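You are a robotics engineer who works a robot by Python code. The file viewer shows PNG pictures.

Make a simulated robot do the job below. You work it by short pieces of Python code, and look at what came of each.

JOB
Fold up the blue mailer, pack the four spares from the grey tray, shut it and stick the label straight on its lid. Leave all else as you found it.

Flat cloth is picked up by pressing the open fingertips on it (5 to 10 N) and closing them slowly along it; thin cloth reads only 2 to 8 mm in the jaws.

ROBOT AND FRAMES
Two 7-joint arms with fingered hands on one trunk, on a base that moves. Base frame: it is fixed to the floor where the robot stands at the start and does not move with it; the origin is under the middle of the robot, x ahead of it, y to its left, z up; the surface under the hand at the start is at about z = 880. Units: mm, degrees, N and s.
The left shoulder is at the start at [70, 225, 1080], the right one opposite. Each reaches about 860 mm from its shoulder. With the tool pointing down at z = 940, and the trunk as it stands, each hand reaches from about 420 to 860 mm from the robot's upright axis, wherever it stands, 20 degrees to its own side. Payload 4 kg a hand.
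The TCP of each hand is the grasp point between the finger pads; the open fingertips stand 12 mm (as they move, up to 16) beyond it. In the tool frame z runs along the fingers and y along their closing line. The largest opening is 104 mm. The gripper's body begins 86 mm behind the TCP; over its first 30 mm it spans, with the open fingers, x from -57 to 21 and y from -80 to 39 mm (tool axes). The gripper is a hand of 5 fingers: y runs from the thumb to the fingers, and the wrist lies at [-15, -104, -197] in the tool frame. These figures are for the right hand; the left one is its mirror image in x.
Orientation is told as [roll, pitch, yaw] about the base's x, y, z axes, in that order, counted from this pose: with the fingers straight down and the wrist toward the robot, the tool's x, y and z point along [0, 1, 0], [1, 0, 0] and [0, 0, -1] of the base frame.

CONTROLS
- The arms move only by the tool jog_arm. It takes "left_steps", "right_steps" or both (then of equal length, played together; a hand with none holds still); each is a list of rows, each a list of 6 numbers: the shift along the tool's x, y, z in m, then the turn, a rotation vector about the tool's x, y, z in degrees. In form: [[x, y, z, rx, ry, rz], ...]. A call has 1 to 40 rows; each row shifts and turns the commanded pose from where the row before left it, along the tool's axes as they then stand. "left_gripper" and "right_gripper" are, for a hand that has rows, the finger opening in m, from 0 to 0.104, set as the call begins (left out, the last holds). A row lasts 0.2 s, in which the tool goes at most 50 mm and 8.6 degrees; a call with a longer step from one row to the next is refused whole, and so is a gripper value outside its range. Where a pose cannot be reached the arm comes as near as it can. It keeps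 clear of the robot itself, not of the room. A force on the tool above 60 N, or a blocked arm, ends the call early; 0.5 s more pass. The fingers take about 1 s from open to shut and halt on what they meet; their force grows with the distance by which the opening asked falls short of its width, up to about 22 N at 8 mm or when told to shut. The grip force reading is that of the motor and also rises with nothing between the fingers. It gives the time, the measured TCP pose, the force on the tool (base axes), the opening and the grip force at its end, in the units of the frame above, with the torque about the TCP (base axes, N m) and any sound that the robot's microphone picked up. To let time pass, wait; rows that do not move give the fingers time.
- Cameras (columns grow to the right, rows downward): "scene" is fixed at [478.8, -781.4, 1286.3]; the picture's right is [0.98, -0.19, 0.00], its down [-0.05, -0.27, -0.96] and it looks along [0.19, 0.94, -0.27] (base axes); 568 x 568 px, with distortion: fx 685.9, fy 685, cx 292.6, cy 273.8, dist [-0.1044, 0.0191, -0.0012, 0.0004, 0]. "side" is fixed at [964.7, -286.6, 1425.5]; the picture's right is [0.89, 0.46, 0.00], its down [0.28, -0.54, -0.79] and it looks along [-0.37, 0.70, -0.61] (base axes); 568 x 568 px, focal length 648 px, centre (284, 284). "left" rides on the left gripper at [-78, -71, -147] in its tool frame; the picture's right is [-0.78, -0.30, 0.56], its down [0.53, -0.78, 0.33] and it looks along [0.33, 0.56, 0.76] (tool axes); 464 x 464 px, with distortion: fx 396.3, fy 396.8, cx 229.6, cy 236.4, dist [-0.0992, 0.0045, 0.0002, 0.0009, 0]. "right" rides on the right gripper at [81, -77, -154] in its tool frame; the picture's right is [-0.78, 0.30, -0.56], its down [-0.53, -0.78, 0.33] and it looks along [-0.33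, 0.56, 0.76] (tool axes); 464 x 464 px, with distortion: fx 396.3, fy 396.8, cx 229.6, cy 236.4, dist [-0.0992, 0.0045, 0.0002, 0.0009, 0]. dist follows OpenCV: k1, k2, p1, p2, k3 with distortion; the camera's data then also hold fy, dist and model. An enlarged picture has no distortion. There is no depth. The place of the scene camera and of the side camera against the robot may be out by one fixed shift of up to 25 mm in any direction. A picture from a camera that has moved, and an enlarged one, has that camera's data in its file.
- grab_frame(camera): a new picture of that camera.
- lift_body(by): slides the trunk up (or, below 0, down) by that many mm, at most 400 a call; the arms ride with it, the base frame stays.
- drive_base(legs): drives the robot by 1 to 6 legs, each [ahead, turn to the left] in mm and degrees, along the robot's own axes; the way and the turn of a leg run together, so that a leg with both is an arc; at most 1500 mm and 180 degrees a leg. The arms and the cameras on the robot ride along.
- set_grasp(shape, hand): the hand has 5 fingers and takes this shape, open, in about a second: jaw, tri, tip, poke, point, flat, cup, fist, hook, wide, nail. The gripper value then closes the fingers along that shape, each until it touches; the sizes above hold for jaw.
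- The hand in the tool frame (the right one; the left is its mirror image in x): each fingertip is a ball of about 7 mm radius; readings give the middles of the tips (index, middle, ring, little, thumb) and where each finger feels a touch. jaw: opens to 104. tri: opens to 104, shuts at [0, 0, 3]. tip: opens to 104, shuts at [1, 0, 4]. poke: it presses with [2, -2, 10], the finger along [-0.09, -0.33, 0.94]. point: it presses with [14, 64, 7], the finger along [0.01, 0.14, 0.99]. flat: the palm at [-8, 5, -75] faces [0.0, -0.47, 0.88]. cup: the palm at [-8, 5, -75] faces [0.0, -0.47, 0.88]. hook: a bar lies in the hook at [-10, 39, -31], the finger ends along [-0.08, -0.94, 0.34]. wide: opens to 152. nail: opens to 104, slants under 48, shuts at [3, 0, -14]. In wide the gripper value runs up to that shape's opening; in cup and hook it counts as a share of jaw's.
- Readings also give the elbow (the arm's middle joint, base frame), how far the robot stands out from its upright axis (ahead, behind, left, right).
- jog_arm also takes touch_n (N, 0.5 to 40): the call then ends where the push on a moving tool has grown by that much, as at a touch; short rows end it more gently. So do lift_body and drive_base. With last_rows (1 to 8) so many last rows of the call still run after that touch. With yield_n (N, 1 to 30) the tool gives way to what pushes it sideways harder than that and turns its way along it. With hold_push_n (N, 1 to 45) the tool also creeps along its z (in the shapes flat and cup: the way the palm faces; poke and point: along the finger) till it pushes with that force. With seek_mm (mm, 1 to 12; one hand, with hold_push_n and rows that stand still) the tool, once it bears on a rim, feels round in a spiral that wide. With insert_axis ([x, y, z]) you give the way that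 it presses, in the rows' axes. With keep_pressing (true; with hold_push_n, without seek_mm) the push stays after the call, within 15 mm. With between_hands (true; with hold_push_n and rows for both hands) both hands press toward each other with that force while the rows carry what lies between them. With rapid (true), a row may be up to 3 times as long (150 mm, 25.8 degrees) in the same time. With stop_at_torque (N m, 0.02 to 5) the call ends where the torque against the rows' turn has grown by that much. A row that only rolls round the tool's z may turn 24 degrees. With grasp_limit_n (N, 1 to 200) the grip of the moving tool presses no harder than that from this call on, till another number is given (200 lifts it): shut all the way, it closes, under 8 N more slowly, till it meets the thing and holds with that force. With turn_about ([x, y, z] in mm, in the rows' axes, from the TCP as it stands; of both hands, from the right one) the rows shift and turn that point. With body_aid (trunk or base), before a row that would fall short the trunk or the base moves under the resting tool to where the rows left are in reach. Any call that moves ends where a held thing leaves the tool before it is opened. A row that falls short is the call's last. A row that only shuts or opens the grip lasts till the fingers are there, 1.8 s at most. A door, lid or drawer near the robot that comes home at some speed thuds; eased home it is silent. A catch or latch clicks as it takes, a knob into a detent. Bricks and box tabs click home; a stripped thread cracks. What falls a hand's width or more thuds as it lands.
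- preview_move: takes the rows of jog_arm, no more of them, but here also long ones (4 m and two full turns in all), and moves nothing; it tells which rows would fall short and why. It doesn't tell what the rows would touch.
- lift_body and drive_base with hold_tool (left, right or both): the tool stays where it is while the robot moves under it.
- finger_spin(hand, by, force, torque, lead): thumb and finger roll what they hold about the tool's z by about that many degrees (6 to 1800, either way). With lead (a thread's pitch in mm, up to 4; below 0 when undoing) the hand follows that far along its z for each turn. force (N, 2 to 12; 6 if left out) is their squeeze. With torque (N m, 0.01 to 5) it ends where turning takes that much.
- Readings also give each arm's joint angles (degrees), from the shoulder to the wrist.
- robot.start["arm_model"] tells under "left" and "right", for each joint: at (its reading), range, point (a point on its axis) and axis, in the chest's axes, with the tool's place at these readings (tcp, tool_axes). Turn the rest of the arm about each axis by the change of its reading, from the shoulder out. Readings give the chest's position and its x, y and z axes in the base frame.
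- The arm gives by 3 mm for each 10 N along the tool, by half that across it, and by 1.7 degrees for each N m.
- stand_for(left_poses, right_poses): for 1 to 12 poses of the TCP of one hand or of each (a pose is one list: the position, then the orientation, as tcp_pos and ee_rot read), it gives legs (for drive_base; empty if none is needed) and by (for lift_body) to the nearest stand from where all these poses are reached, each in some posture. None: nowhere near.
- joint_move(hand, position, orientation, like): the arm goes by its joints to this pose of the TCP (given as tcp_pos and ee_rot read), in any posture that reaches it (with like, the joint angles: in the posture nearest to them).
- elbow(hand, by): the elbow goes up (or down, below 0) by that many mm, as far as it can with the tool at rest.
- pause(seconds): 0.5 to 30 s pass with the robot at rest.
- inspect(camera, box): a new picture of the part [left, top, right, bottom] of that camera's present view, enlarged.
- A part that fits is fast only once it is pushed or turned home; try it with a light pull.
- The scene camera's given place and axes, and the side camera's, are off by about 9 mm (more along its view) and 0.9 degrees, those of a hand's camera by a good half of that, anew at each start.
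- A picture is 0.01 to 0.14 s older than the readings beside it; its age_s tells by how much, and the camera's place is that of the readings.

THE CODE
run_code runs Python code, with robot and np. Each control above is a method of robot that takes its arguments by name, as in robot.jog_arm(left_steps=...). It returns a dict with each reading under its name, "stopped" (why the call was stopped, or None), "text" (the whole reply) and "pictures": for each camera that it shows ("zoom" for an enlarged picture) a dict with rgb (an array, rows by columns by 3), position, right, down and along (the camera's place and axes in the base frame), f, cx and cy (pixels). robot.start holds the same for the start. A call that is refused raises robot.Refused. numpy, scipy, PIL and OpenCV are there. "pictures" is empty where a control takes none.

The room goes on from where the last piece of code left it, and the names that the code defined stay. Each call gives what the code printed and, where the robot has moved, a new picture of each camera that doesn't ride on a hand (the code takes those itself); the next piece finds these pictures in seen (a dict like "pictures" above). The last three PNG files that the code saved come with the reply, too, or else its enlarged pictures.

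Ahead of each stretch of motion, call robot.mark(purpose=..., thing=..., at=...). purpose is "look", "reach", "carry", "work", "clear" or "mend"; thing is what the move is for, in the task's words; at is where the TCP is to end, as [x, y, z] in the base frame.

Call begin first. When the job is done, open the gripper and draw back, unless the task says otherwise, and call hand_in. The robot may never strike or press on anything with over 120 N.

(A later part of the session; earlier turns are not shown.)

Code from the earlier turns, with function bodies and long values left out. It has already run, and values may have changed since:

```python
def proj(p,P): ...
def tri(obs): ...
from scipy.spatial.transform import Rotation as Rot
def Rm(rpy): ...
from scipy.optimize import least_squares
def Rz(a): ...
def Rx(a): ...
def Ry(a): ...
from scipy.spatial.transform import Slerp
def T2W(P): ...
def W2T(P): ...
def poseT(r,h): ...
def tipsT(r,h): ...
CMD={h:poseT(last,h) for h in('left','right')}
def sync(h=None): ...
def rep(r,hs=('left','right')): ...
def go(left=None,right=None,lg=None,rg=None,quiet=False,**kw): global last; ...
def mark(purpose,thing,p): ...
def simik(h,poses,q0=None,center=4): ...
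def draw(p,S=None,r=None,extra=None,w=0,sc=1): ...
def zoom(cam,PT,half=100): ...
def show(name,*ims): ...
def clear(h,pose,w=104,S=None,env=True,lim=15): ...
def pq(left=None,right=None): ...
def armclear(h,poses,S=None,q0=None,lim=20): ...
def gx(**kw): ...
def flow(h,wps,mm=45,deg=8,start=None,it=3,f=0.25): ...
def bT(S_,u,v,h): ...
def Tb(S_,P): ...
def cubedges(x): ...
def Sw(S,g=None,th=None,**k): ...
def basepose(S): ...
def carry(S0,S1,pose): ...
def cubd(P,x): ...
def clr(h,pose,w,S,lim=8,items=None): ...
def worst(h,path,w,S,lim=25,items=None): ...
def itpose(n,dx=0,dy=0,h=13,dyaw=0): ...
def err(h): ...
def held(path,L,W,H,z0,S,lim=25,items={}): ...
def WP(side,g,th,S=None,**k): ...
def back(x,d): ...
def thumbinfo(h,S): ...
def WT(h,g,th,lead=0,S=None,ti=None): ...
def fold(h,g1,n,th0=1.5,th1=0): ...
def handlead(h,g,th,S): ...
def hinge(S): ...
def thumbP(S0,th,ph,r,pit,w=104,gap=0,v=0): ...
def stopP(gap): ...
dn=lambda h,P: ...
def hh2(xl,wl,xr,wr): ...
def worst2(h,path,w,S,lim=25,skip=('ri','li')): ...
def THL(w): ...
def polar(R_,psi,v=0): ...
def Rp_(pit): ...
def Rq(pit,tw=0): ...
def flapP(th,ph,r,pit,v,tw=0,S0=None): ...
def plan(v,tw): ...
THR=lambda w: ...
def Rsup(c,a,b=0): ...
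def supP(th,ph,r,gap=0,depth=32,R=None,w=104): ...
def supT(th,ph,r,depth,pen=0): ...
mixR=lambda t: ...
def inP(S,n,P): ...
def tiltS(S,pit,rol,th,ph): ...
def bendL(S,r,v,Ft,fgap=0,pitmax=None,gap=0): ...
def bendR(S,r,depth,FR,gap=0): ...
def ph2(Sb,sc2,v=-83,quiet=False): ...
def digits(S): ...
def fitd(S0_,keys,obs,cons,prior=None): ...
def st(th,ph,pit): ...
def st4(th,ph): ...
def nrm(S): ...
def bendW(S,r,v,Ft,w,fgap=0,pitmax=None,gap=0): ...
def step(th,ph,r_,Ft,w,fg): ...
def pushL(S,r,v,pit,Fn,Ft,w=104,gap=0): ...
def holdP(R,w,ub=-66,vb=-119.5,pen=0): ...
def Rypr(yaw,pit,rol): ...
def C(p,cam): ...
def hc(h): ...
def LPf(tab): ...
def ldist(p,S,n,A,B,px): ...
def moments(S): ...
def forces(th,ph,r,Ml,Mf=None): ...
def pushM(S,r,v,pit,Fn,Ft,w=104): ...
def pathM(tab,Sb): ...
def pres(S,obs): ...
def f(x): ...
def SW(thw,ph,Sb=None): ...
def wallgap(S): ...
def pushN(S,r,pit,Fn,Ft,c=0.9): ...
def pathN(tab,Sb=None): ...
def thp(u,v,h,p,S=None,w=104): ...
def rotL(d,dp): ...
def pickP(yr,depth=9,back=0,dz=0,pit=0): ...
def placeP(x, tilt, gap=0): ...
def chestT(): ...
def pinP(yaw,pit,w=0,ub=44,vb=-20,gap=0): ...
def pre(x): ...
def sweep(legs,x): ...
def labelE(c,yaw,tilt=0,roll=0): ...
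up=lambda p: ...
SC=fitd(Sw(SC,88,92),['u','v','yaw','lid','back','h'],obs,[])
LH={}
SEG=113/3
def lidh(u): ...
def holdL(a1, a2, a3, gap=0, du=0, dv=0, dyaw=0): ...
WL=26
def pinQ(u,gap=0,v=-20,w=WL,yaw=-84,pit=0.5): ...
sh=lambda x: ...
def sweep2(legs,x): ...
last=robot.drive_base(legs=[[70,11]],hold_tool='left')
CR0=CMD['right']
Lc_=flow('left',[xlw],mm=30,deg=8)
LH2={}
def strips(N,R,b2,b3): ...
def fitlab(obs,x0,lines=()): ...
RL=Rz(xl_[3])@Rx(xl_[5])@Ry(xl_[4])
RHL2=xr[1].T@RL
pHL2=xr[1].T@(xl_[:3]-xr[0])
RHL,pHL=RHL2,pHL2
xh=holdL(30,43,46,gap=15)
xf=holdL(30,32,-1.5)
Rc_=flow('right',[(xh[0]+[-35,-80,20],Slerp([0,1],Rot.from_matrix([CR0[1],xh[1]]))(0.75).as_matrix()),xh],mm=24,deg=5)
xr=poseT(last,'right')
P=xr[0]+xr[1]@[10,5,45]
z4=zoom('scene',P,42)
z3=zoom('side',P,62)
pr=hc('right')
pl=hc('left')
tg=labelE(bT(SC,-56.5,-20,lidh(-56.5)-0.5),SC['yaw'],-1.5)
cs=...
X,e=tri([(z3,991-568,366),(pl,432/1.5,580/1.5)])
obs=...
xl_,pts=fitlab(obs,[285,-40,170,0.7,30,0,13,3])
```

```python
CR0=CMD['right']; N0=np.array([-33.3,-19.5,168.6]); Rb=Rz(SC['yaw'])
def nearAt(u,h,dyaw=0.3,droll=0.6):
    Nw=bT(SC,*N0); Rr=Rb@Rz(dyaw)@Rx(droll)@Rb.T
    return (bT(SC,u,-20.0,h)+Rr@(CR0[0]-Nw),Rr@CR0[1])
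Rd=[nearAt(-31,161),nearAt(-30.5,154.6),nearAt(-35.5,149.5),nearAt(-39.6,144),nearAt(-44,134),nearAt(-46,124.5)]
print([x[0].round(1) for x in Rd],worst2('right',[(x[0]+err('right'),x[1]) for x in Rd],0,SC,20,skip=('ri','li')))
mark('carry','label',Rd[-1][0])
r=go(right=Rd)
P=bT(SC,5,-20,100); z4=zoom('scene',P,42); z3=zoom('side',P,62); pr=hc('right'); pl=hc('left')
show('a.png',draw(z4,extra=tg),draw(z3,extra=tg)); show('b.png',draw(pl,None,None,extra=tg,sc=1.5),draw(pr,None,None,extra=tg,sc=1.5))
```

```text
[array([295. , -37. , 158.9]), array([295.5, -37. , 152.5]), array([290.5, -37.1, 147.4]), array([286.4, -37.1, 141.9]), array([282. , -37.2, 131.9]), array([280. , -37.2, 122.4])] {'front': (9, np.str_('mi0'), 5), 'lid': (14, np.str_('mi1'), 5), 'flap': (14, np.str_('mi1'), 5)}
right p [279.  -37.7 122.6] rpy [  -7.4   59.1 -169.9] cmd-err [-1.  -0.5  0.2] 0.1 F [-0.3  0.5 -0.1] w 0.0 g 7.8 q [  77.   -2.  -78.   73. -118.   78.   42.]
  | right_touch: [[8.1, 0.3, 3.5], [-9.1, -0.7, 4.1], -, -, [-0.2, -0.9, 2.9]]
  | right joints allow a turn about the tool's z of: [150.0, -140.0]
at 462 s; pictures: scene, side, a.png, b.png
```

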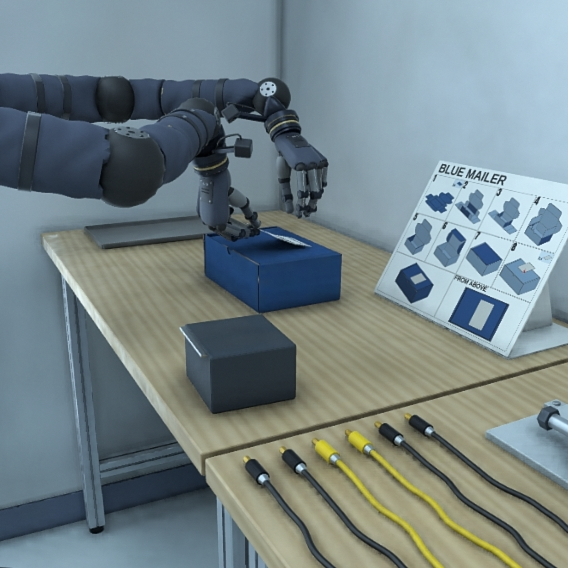

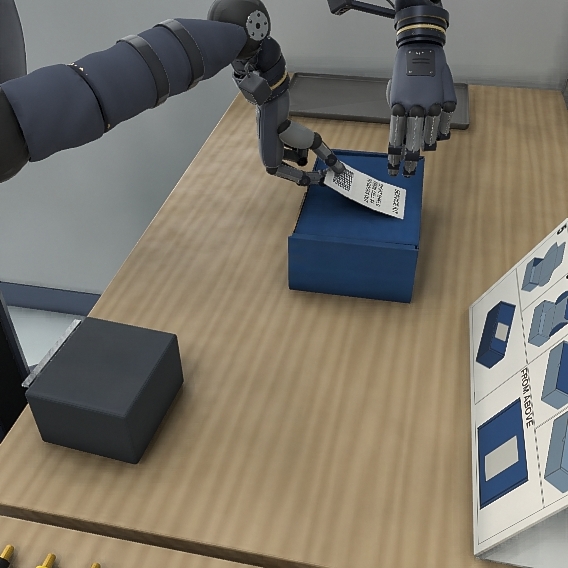

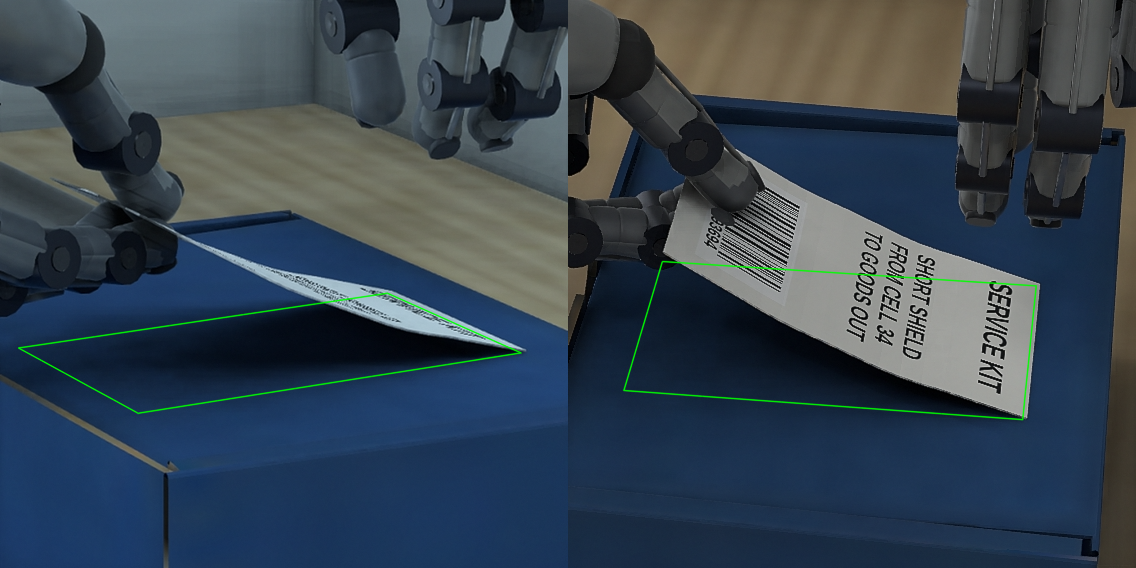

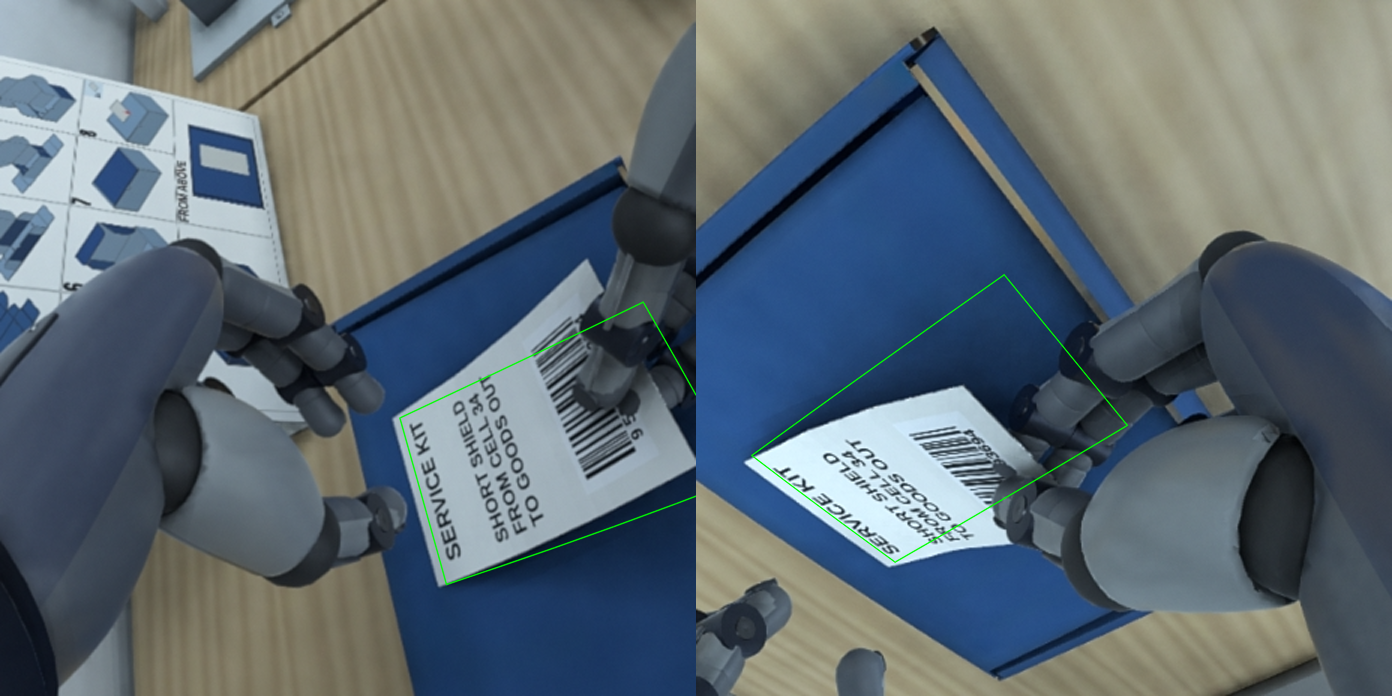

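```python
eL=err('left'); CR0=CMD['right']
pq_=lambda u,gap=0,**k:(pinQ(u,gap,**k)[0]-eL*[1,1,0],pinQ(u,gap,**k)[1])
Lp=[pq_(45,32),pq_(42,16),pq_(41,7),pq_(41,2)]
Rq=[CR0,CR0,(CR0[0]+[0.7,0,-1.5],CR0[1]),(CR0[0]+[1.5,0,-3.5],CR0[1])]
mark('work','label',pinQ(41)[0])
r=gx(left=Lp,right=Rq)
r=go(left=[Lp[-1]]*4,hold_push_n=6,grasp_limit_n=200); sync('left')
P=bT(SC,5,-20,100); z4=zoom('scene',P,42); z3=zoom('side',P,62); pr=hc('right'); pl=hc('left')
show('a.png',draw(z4,extra=tg),draw(z3,extra=tg)); show('b.png',draw(pl,None,None,extra=tg,sc=1.5),draw(pr,None,None,extra=tg,sc=1.5))
print([Tb(SC,p).round(1) for p in tipsT(last,'left')]); rep(last,['right'])
```

```text
left p [355.8 -40.5  98.7] rpy [  0.2  -0.7 -83.1] cmd-err [ 0.  -0.6 -0.4] 0.3 F [ 0.1  0.1 -0.2] w 25.2 g 0.0 q [ 82.  32. -86.  55. 114. -60. -53.]
right p [280.3 -36.8 119.9] rpy [  -7.4   59.1 -169.9] cmd-err [-1.1  0.4  1. ] 0.1 F [-0.4 -0.4  0.3] w 0.0 g 7.6 q [  78.   -2.  -81.   72. -116.   76.   42.]
  | right_touch: [[7.9, -0.3, 3.7], [-9.0, -1.5, 4.2], -, -, [0.5, -0.5, 2.7]]
  | left joints allow a turn about the tool's z of: [30.0, -80.0]
  | right joints allow a turn about the tool's z of: [150.0, -140.0]
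left p [356.5 -39.5  96.5] rpy [  0.2  -0.7 -83. ] cmd-err [ 0.7  0.4 -2.6] 0.4 F [-0.6  0.7  5.3] w 25.2 g 0.1 q [ 82.  31. -86.  55. 114. -60. -53.]
  | left_touch: [-, [13.0, 18.4, 13.0], -, -, [-3.9, -24.8, 12.1]]
  | right_touch: [[7.8, -0.4, 2.6], [-8.8, -1.6, 3.6], -, -, [-0.2, -0.1, 2.8]]
  | left joints allow a turn about the tool's z of: [30.0, -80.0]
[array([ 33. , -40. ,  92.6]), array([ 51.1, -39. ,  92.5]), array([ 63.6,  -9.4, 152.1]), array([ 74. ,  -7.3, 157.3]), array([37.9,  1.3, 93.4])]
right p [280.  -36.8 119.8] rpy [  -7.4   59.1 -169.9] cmd-err [-1.5  0.4  0.9] 0.1 F [ 0.5 -0.2 -0.7] w 0.0 g 7.8 q [  78.   -2.  -81.   72. -116.   76.   42.]
  | left_touch: [-, [13.0, 18.4, 13.0], -, -, [-3.9, -24.8, 12.1]]
  | right_touch: [[7.8, -0.4, 2.6], [-8.8, -1.6, 3.6], -, -, [-0.2, -0.1, 2.8]]
  | left joints allow a turn about the tool's z of: [30.0, -80.0]
at 465 s; pictures: scene, side, a.png, b.png
```

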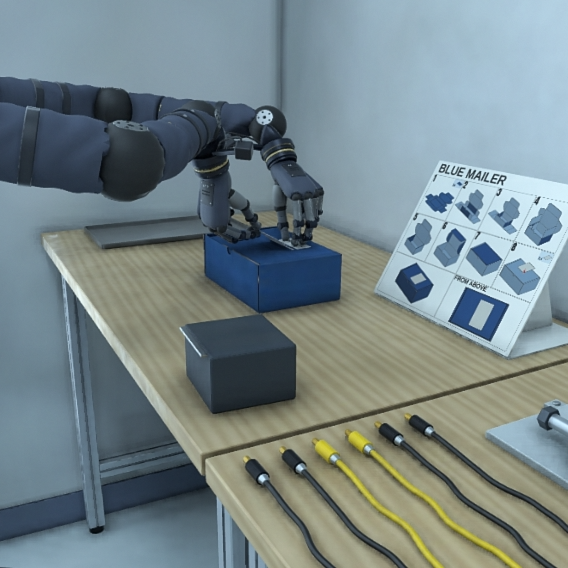

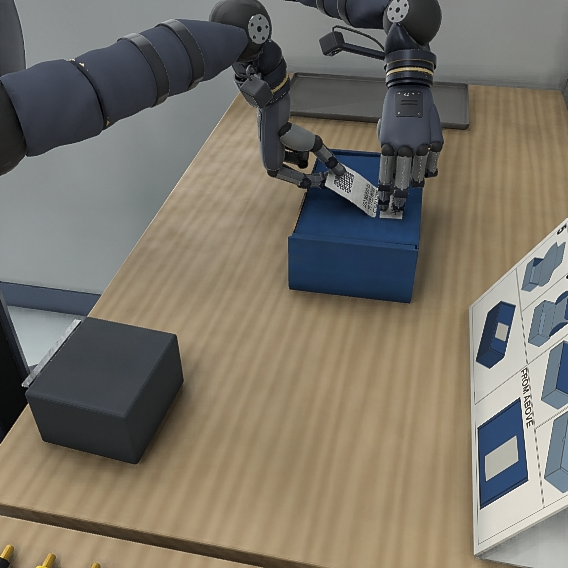

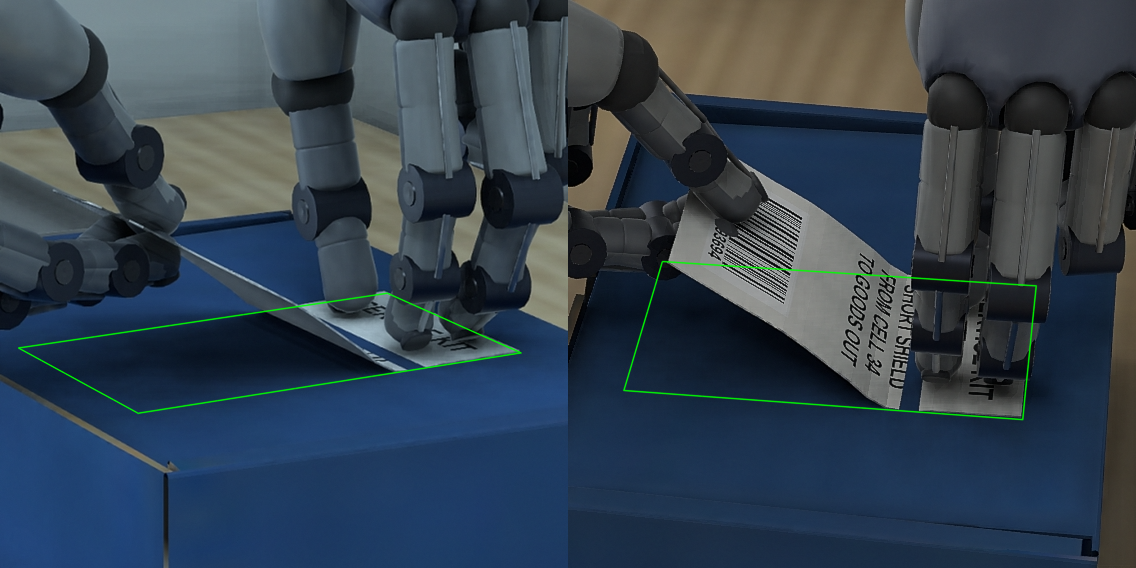

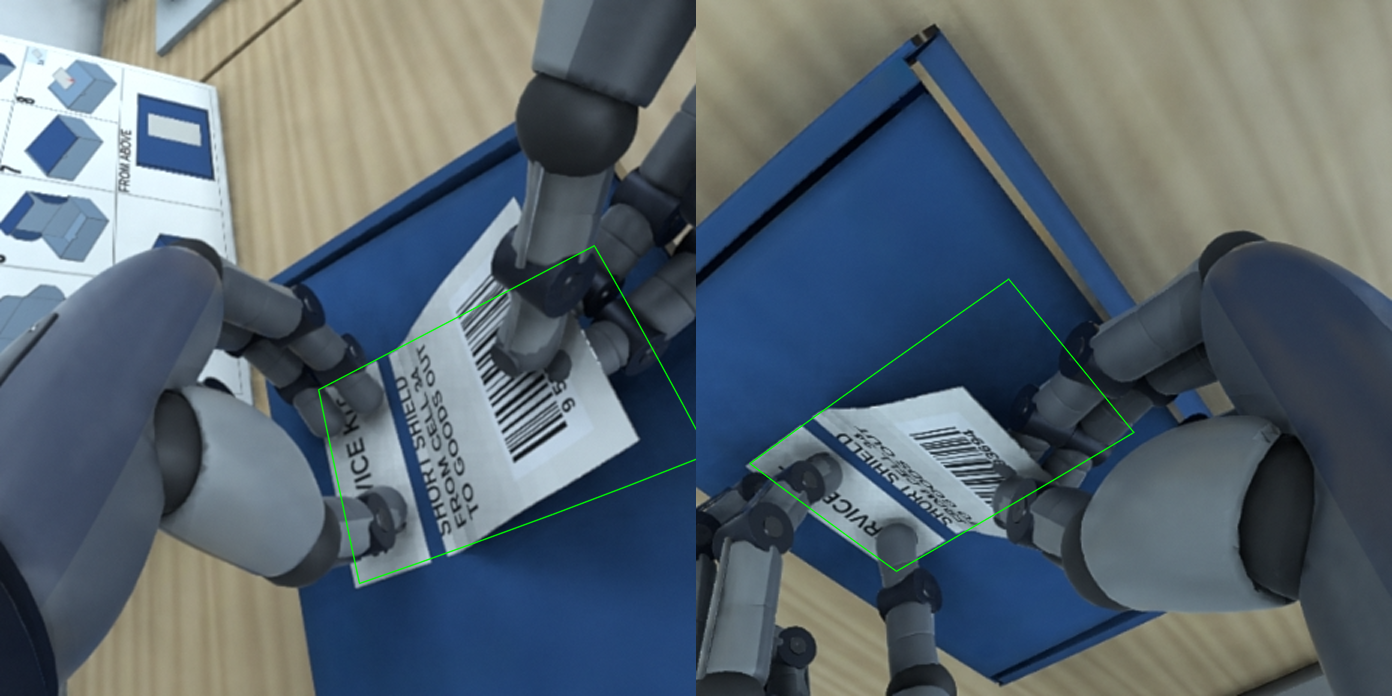

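```python
CR0=CMD['right']
Rr=[(CR0[0]+Rb@np.array(d,float),CR0[1]) for d in[(-1,0,2),(-10,0,6),(-24,0,10),(-42,0,16)]]
print(worst2('right',Rr,16,SC,20,skip=('ri','li')))
mark('clear','label',Rr[-1][0])
r=go(right=Rr,rg=16)
P=bT(SC,0,-20,95); z4=zoom('scene',P,50); z3=zoom('side',P,70); pl=hc('left')
show('a.png',draw(z4,extra=tg),draw(z3,extra=tg)); show('b.png',draw(pl,None,None,extra=tg,sc=1.5)); rep(last,['left'])
```

```text
{'front': (7, np.str_('mi1'), 0), 'lid': (11, np.str_('mi1'), 0), 'flap': (11, np.str_('mi1'), 0)}
right p [238.6 -38.6 136.4] rpy [  -7.4   59.1 -169.9] cmd-err [-0.9 -0.9  1.5] 0.1 F [0.3 0.5 0.2] w 17.5 g 0.0 q [  78.    2.  -81.   85. -117.   80.   50.]
  | left_touch: [-, -, -, -, [-2.9, -23.4, 11.7]]
  | right joints allow a turn about the tool's z of: [150.0, -140.0]
left p [356.5 -40.3  97.1] rpy [  0.2  -0.7 -83. ] cmd-err [-0.  -0.7  0.6] 0.0 F [-1.6 -0.2  5.4] w 27.0 g 0.1 q [ 82.  31. -86.  55. 114. -60. -53.]
  | left_touch: [-, -, -, -, [-2.9, -23.4, 11.7]]
  | right joints allow a turn about the tool's z of: [150.0, -140.0]
at 467 s; pictures: scene, side, a.png, b.png
```

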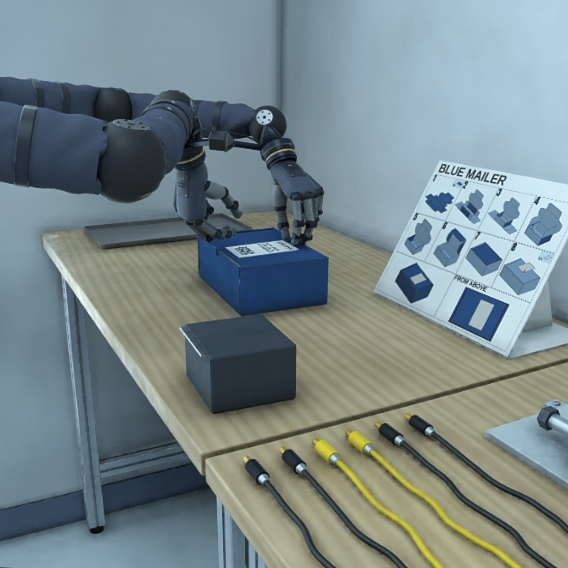

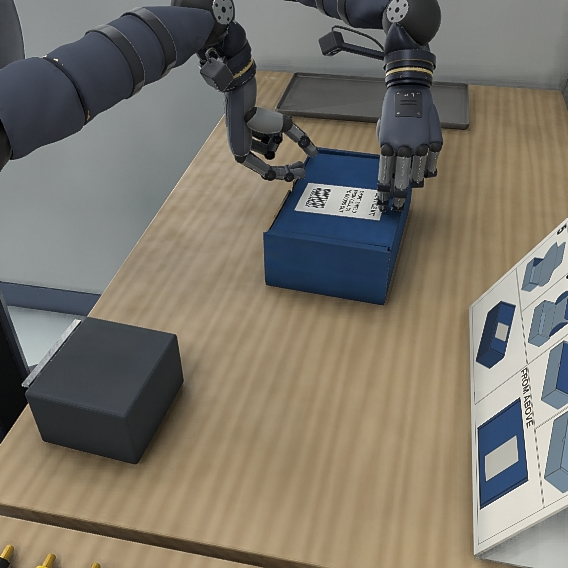

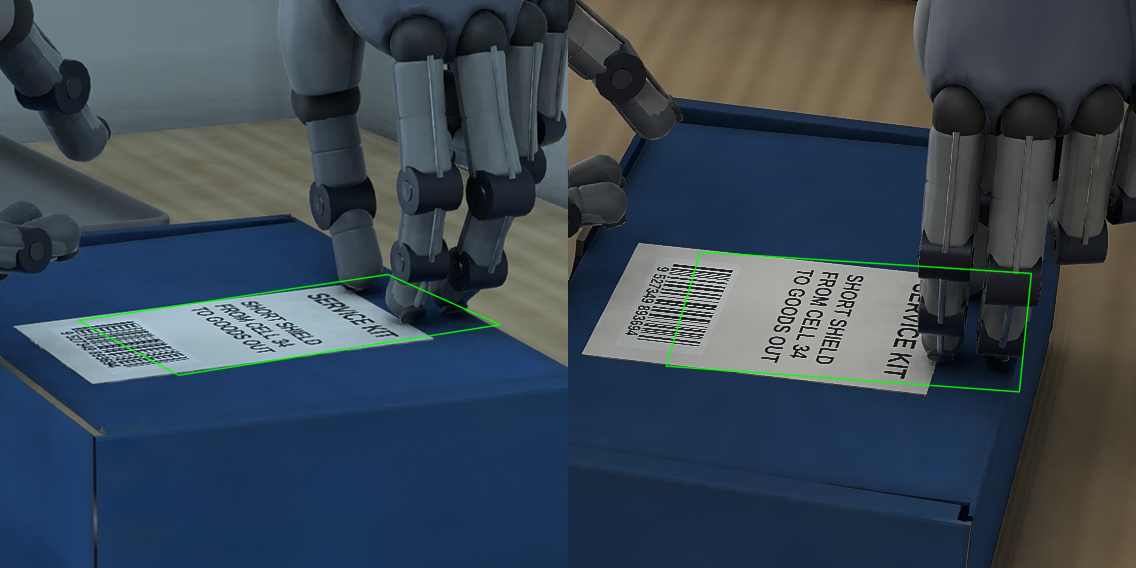

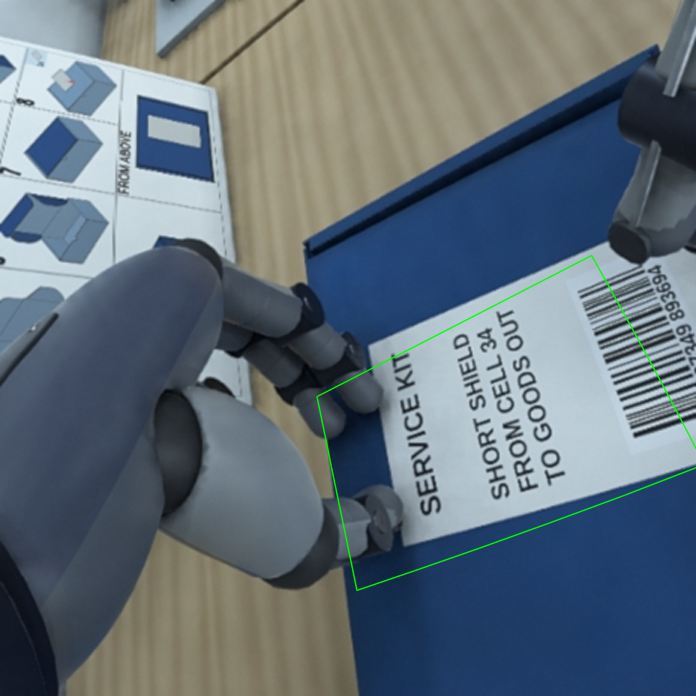

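```python
b3=zoom('side',[295,-22,65],105); b4=zoom('scene',[295,-22,50],76)
show('b.png',up(b3)); show('c.png',up(b4))
```

```text
at 467 s; pictures: b.png, c.png
```

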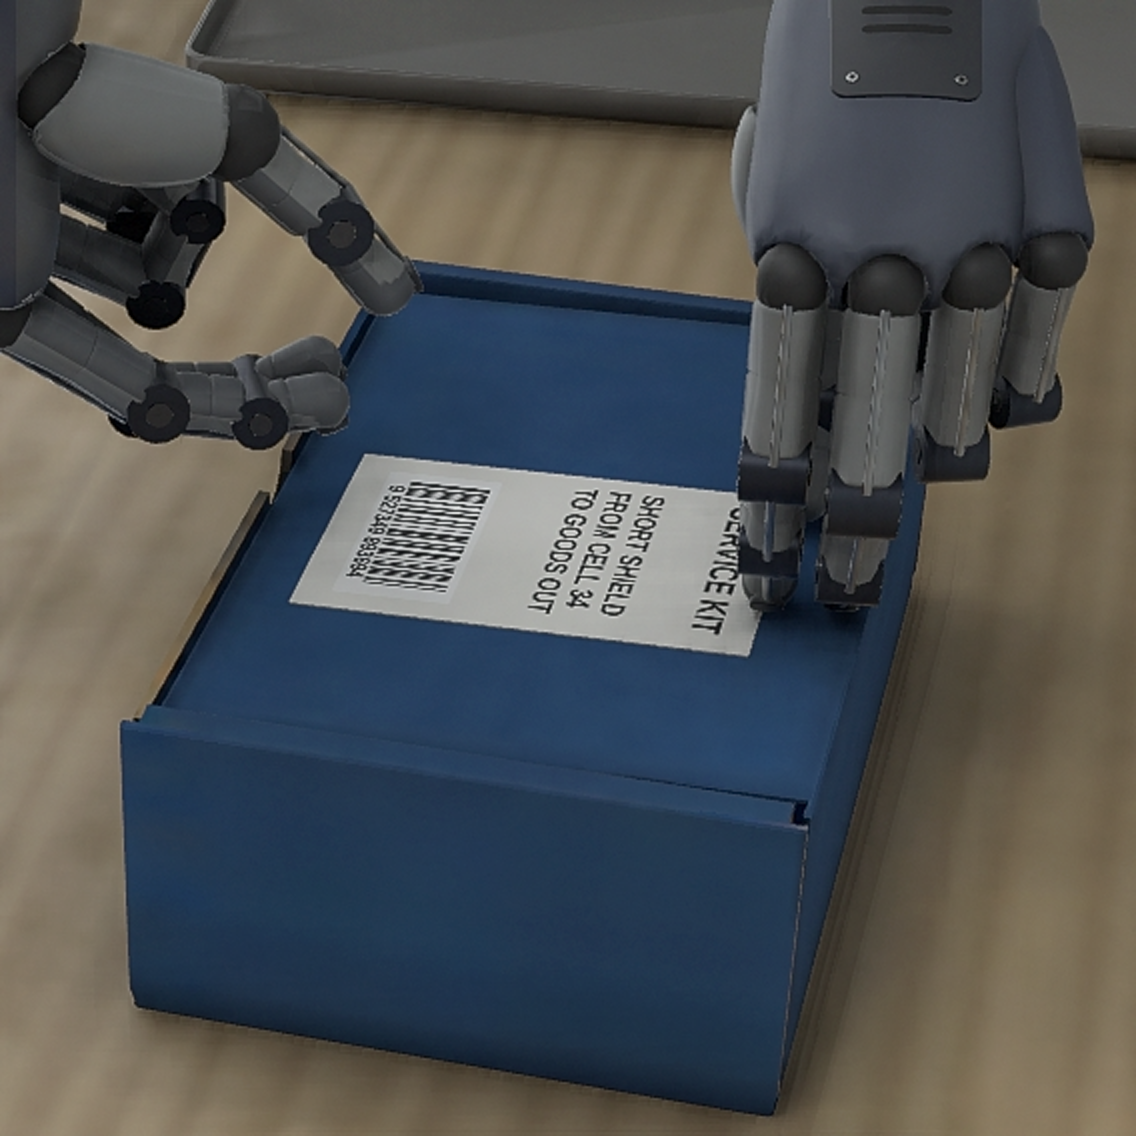

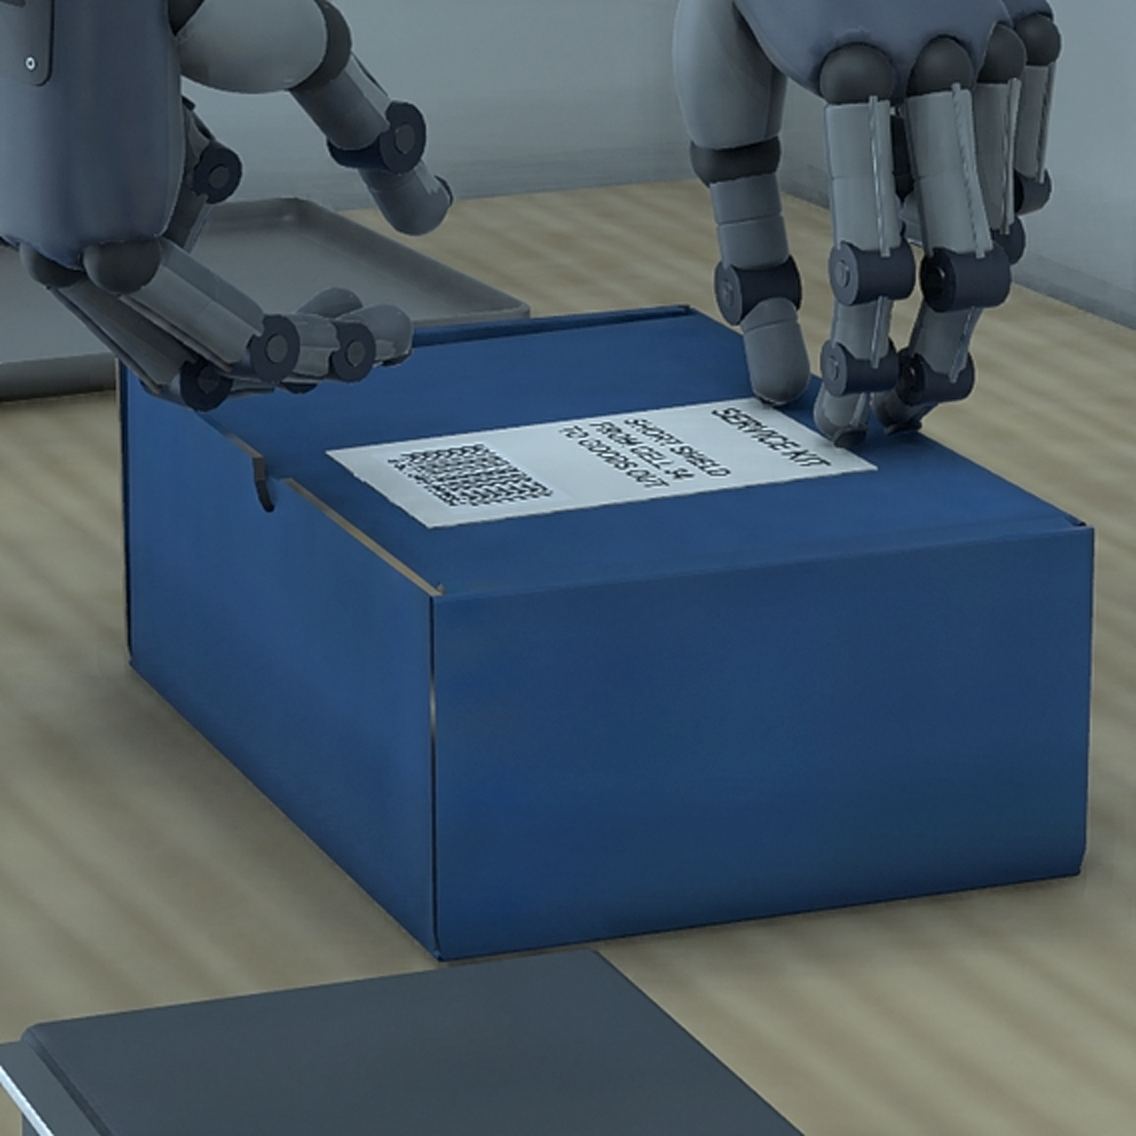

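```python
obs=[(b3,'outR',-79.9,-121.9,134/2,1004/2),(b3,'outR',-79.9,-204.5,121/2,723/2),(b3,'outR',79.9,-204.5,807/2,827/2),(b3,'outR',79.9,-121.9,774/2,1113/2),
     (b4,'outR',-79.9,-121.9,440/2,958/2),(b4,'outR',79.9,-121.9,1081/2,873/2),(b4,'outR',79.9,-204.5,1093/2,529/2),(b4,'outR',-79.9,-204.5,433/2,599/2),(b4,'outL',-79.9,121.9,130/2,664/2),(b4,'outL',79.9,204.5,689/2,307/2)]
SD=fitd(Sw(SC,u=295,yaw=-3),['u','v','yaw','h'],obs,[])
LP_={}
for k,a,b in[('nL',(325,451),(364,454)),('nR',(427,527),(289,601)),('fR',(878,469),(748,656))]:
    X,e=tri([(b4,a[0]/2,a[1]/2),(b3,b[0]/2,b[1]/2)]); LP_[k]=Tb(SD,W2T(X)); print(k,LP_[k].round(1),np.round(e,1),'lid',round(lidh(LP_[k][0]),1))
d=LP_['fR']-LP_['nR']; e=LP_['nL']-LP_['nR']; print('skew',np.degrees(np.arctan2(d[1],d[0])).round(2),np.degrees(np.arctan2(-e[0],e[1])).round(2),'centre',((LP_['nL']+LP_['fR'])/2).round(1))
print([Tb(SD,p).round(1) for p in tipsT(last,'left')],last['left_fingertips'])
```

```text
{'u': 293.9, 'v': -25.0, 'yaw': -4.2, 'h': 0.4} res 1.0 []
nL [-57.9  18.   82.3] [0. 0.] lid 82.1
nR [-57.8 -56.2  82. ] [0. 0.] lid 82.1
fR [ 55.2 -57.1  85.3] [0.2 0.2] lid 85.1
skew -0.45 0.12 centre [ -1.4 -19.6  83.8]
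[array([ 58.3, -31.7,  93.2]), array([ 76.2, -29. ,  93.1]), array([ 86.1,   1.5, 152.7]), array([ 96.3,   4.5, 157.9]), array([60.5,  8.5, 93.2])] [[-9.2, 19.5, 4.1], [8.9, 20.4, 4.3], [24.7, -6.9, -55.6], [35.3, -7.8, -60.8], [0.7, -19.5, 3.7]]
at 467 s; pictures: none, as the robot has not moved
```

```python
SC=SD; Rb=Rz(SC['yaw']); CR0=CMD['right']
xrest=(np.array([90,-230,215.]),Rypr(10,22,0))
Rr=flow('right',[(CR0[0]+[-60,-25,40],CR0[1]),xrest],mm=40,deg=7)
print(worst2('right',Rr,70,SC,40,skip=('ri','li')),armclear('right',Rr,None,lim=40),clear('right',xrest,104,SC,lim=50)); simik('right',Rr)
CL0=CMD['left']; p0=Tb(SC,CL0[0]); print(p0)
Rl=Rz(SC['yaw']-82)@Ry(-0.3)@Rm([0,0,0])
def rub(us,h0,u0,vs=None): return [(bT(SC,u,(-20 if vs is None else vs[i]),h0+0.0268*(u-u0)-SC['h']),Rl) for i,u in enumerate(us)]
us=[54,44,32,20,8,-4,-16,-28,-38,-44]; L1=rub(us,CL0[0][2],p0[0],[-15,-19]+[-20]*8)
print(min(hh2(x,46,xrest,70)[0] for x in L1)); simik('left',L1); print(pq(left=L1))
mark('clear','label',xrest[0])
r=gx(right=Rr,rg=70)
mark('work','label',L1[-1][0])
r=go(left=L1,lg=44,hold_push_n=8); sync('left')
print([Tb(SC,p).round(1) for p in tipsT(last,'left')],last['left_torque'])
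z3=zoom('side',bT(SC,0,-20,70),105); z4=zoom('scene',bT(SC,0,-20,70),70)
tg=labelE(bT(SC,-57.9,-19.3,lidh(-56.5)-0.5),SC['yaw'],-1.5)
show('a.png',draw(z4,extra=tg),draw(z3,extra=tg))
```

```text
{'front': (29, np.str_('ix2'), 0), 'lid': (34, np.str_('ix2'), 0), 'flap': (34, np.str_('ix2'), 0)} {} {}
right ik maxerr 0.0 min margin 9 end q [  95.   45.  -89.  135. -112.   78.   67.] min elbow h 310
[ 63.5 -10.   96.5]
201
left ik maxerr 0.0 min margin 52 end q [ 73.  44. -76.  88.  97. -59. -33.] min elbow h 286
every row is in reach
right p [  93.7 -233.6  215.8] rpy [   0.    68.  -169.7] cmd-err [ 3.7 -3.6  0.8] 0.3 F [ 0.4 -0.3 -1.1] w 70.5 g 0.0 q [  81.   43.  -72.  134. -115.   89.   62.]
  | left_touch: [-, -, -, -, [-3.1, -23.7, 11.6]]
  | right joints allow a turn about the tool's z of: [190.0, -110.0]
left p [251.5 -42.7  96.2] rpy [  0.4  -0.4 -86.4] cmd-err [ 2.9 -1.   3. ] 0.5 F [2.2 0.7 9.6] w 44.6 g 0.1 q [ 82.  44. -88.  88. 104. -53. -35.]
  | left_touch: [[-8.9, 33.5, 11.8], [12.4, 28.7, 12.4], -, -, [-3.7, -34.0, 12.9]]
  | left joints allow a turn about the tool's z of: [130.0, -200.0]
[array([-45.9, -52.8,  91.9]), array([-29.4, -48.9,  92.2]), array([-17.8, -10.3, 152. ]), array([ -7.2,  -7.2, 157.2]), array([-43.9,  10.3,  93. ])] [-0.02, -0.06, -0.01]
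at 471 s; pictures: scene, side, a.png
```

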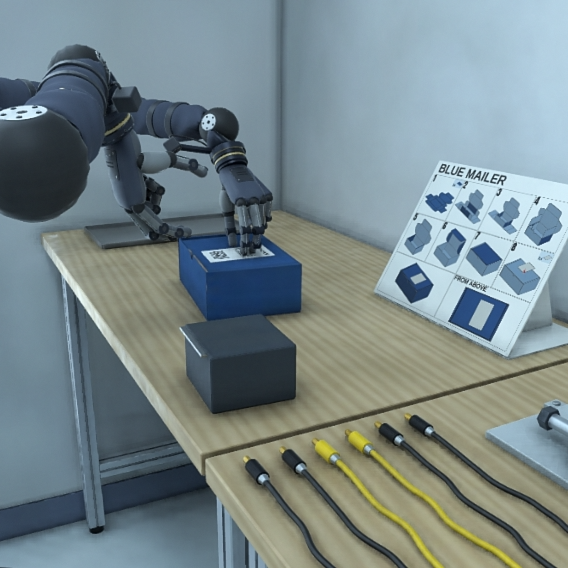

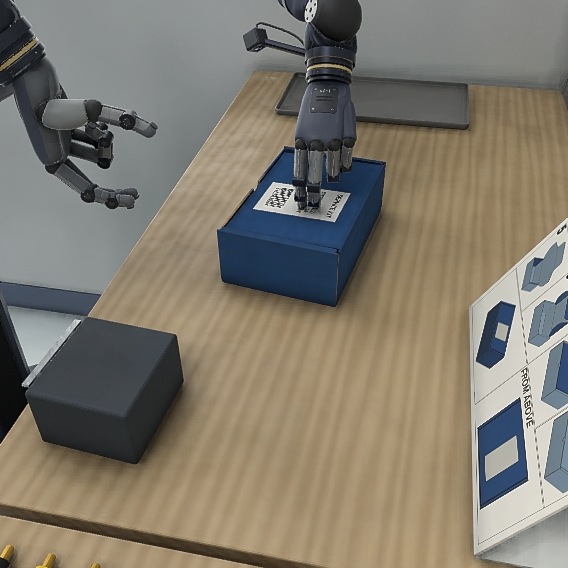

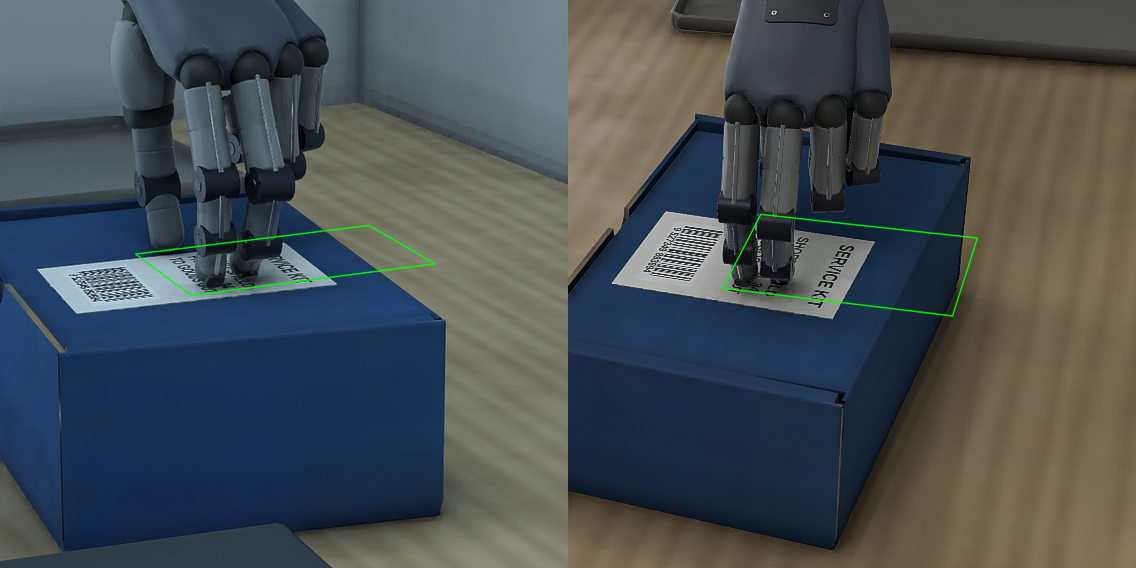

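```python
b3=zoom('side',[235,-22,60],110); b4=zoom('scene',[235,-22,50],80)
show('b.png',up(b3)); show('c.png',up(b4))
```

```text
at 471 s; pictures: b.png, c.png
```

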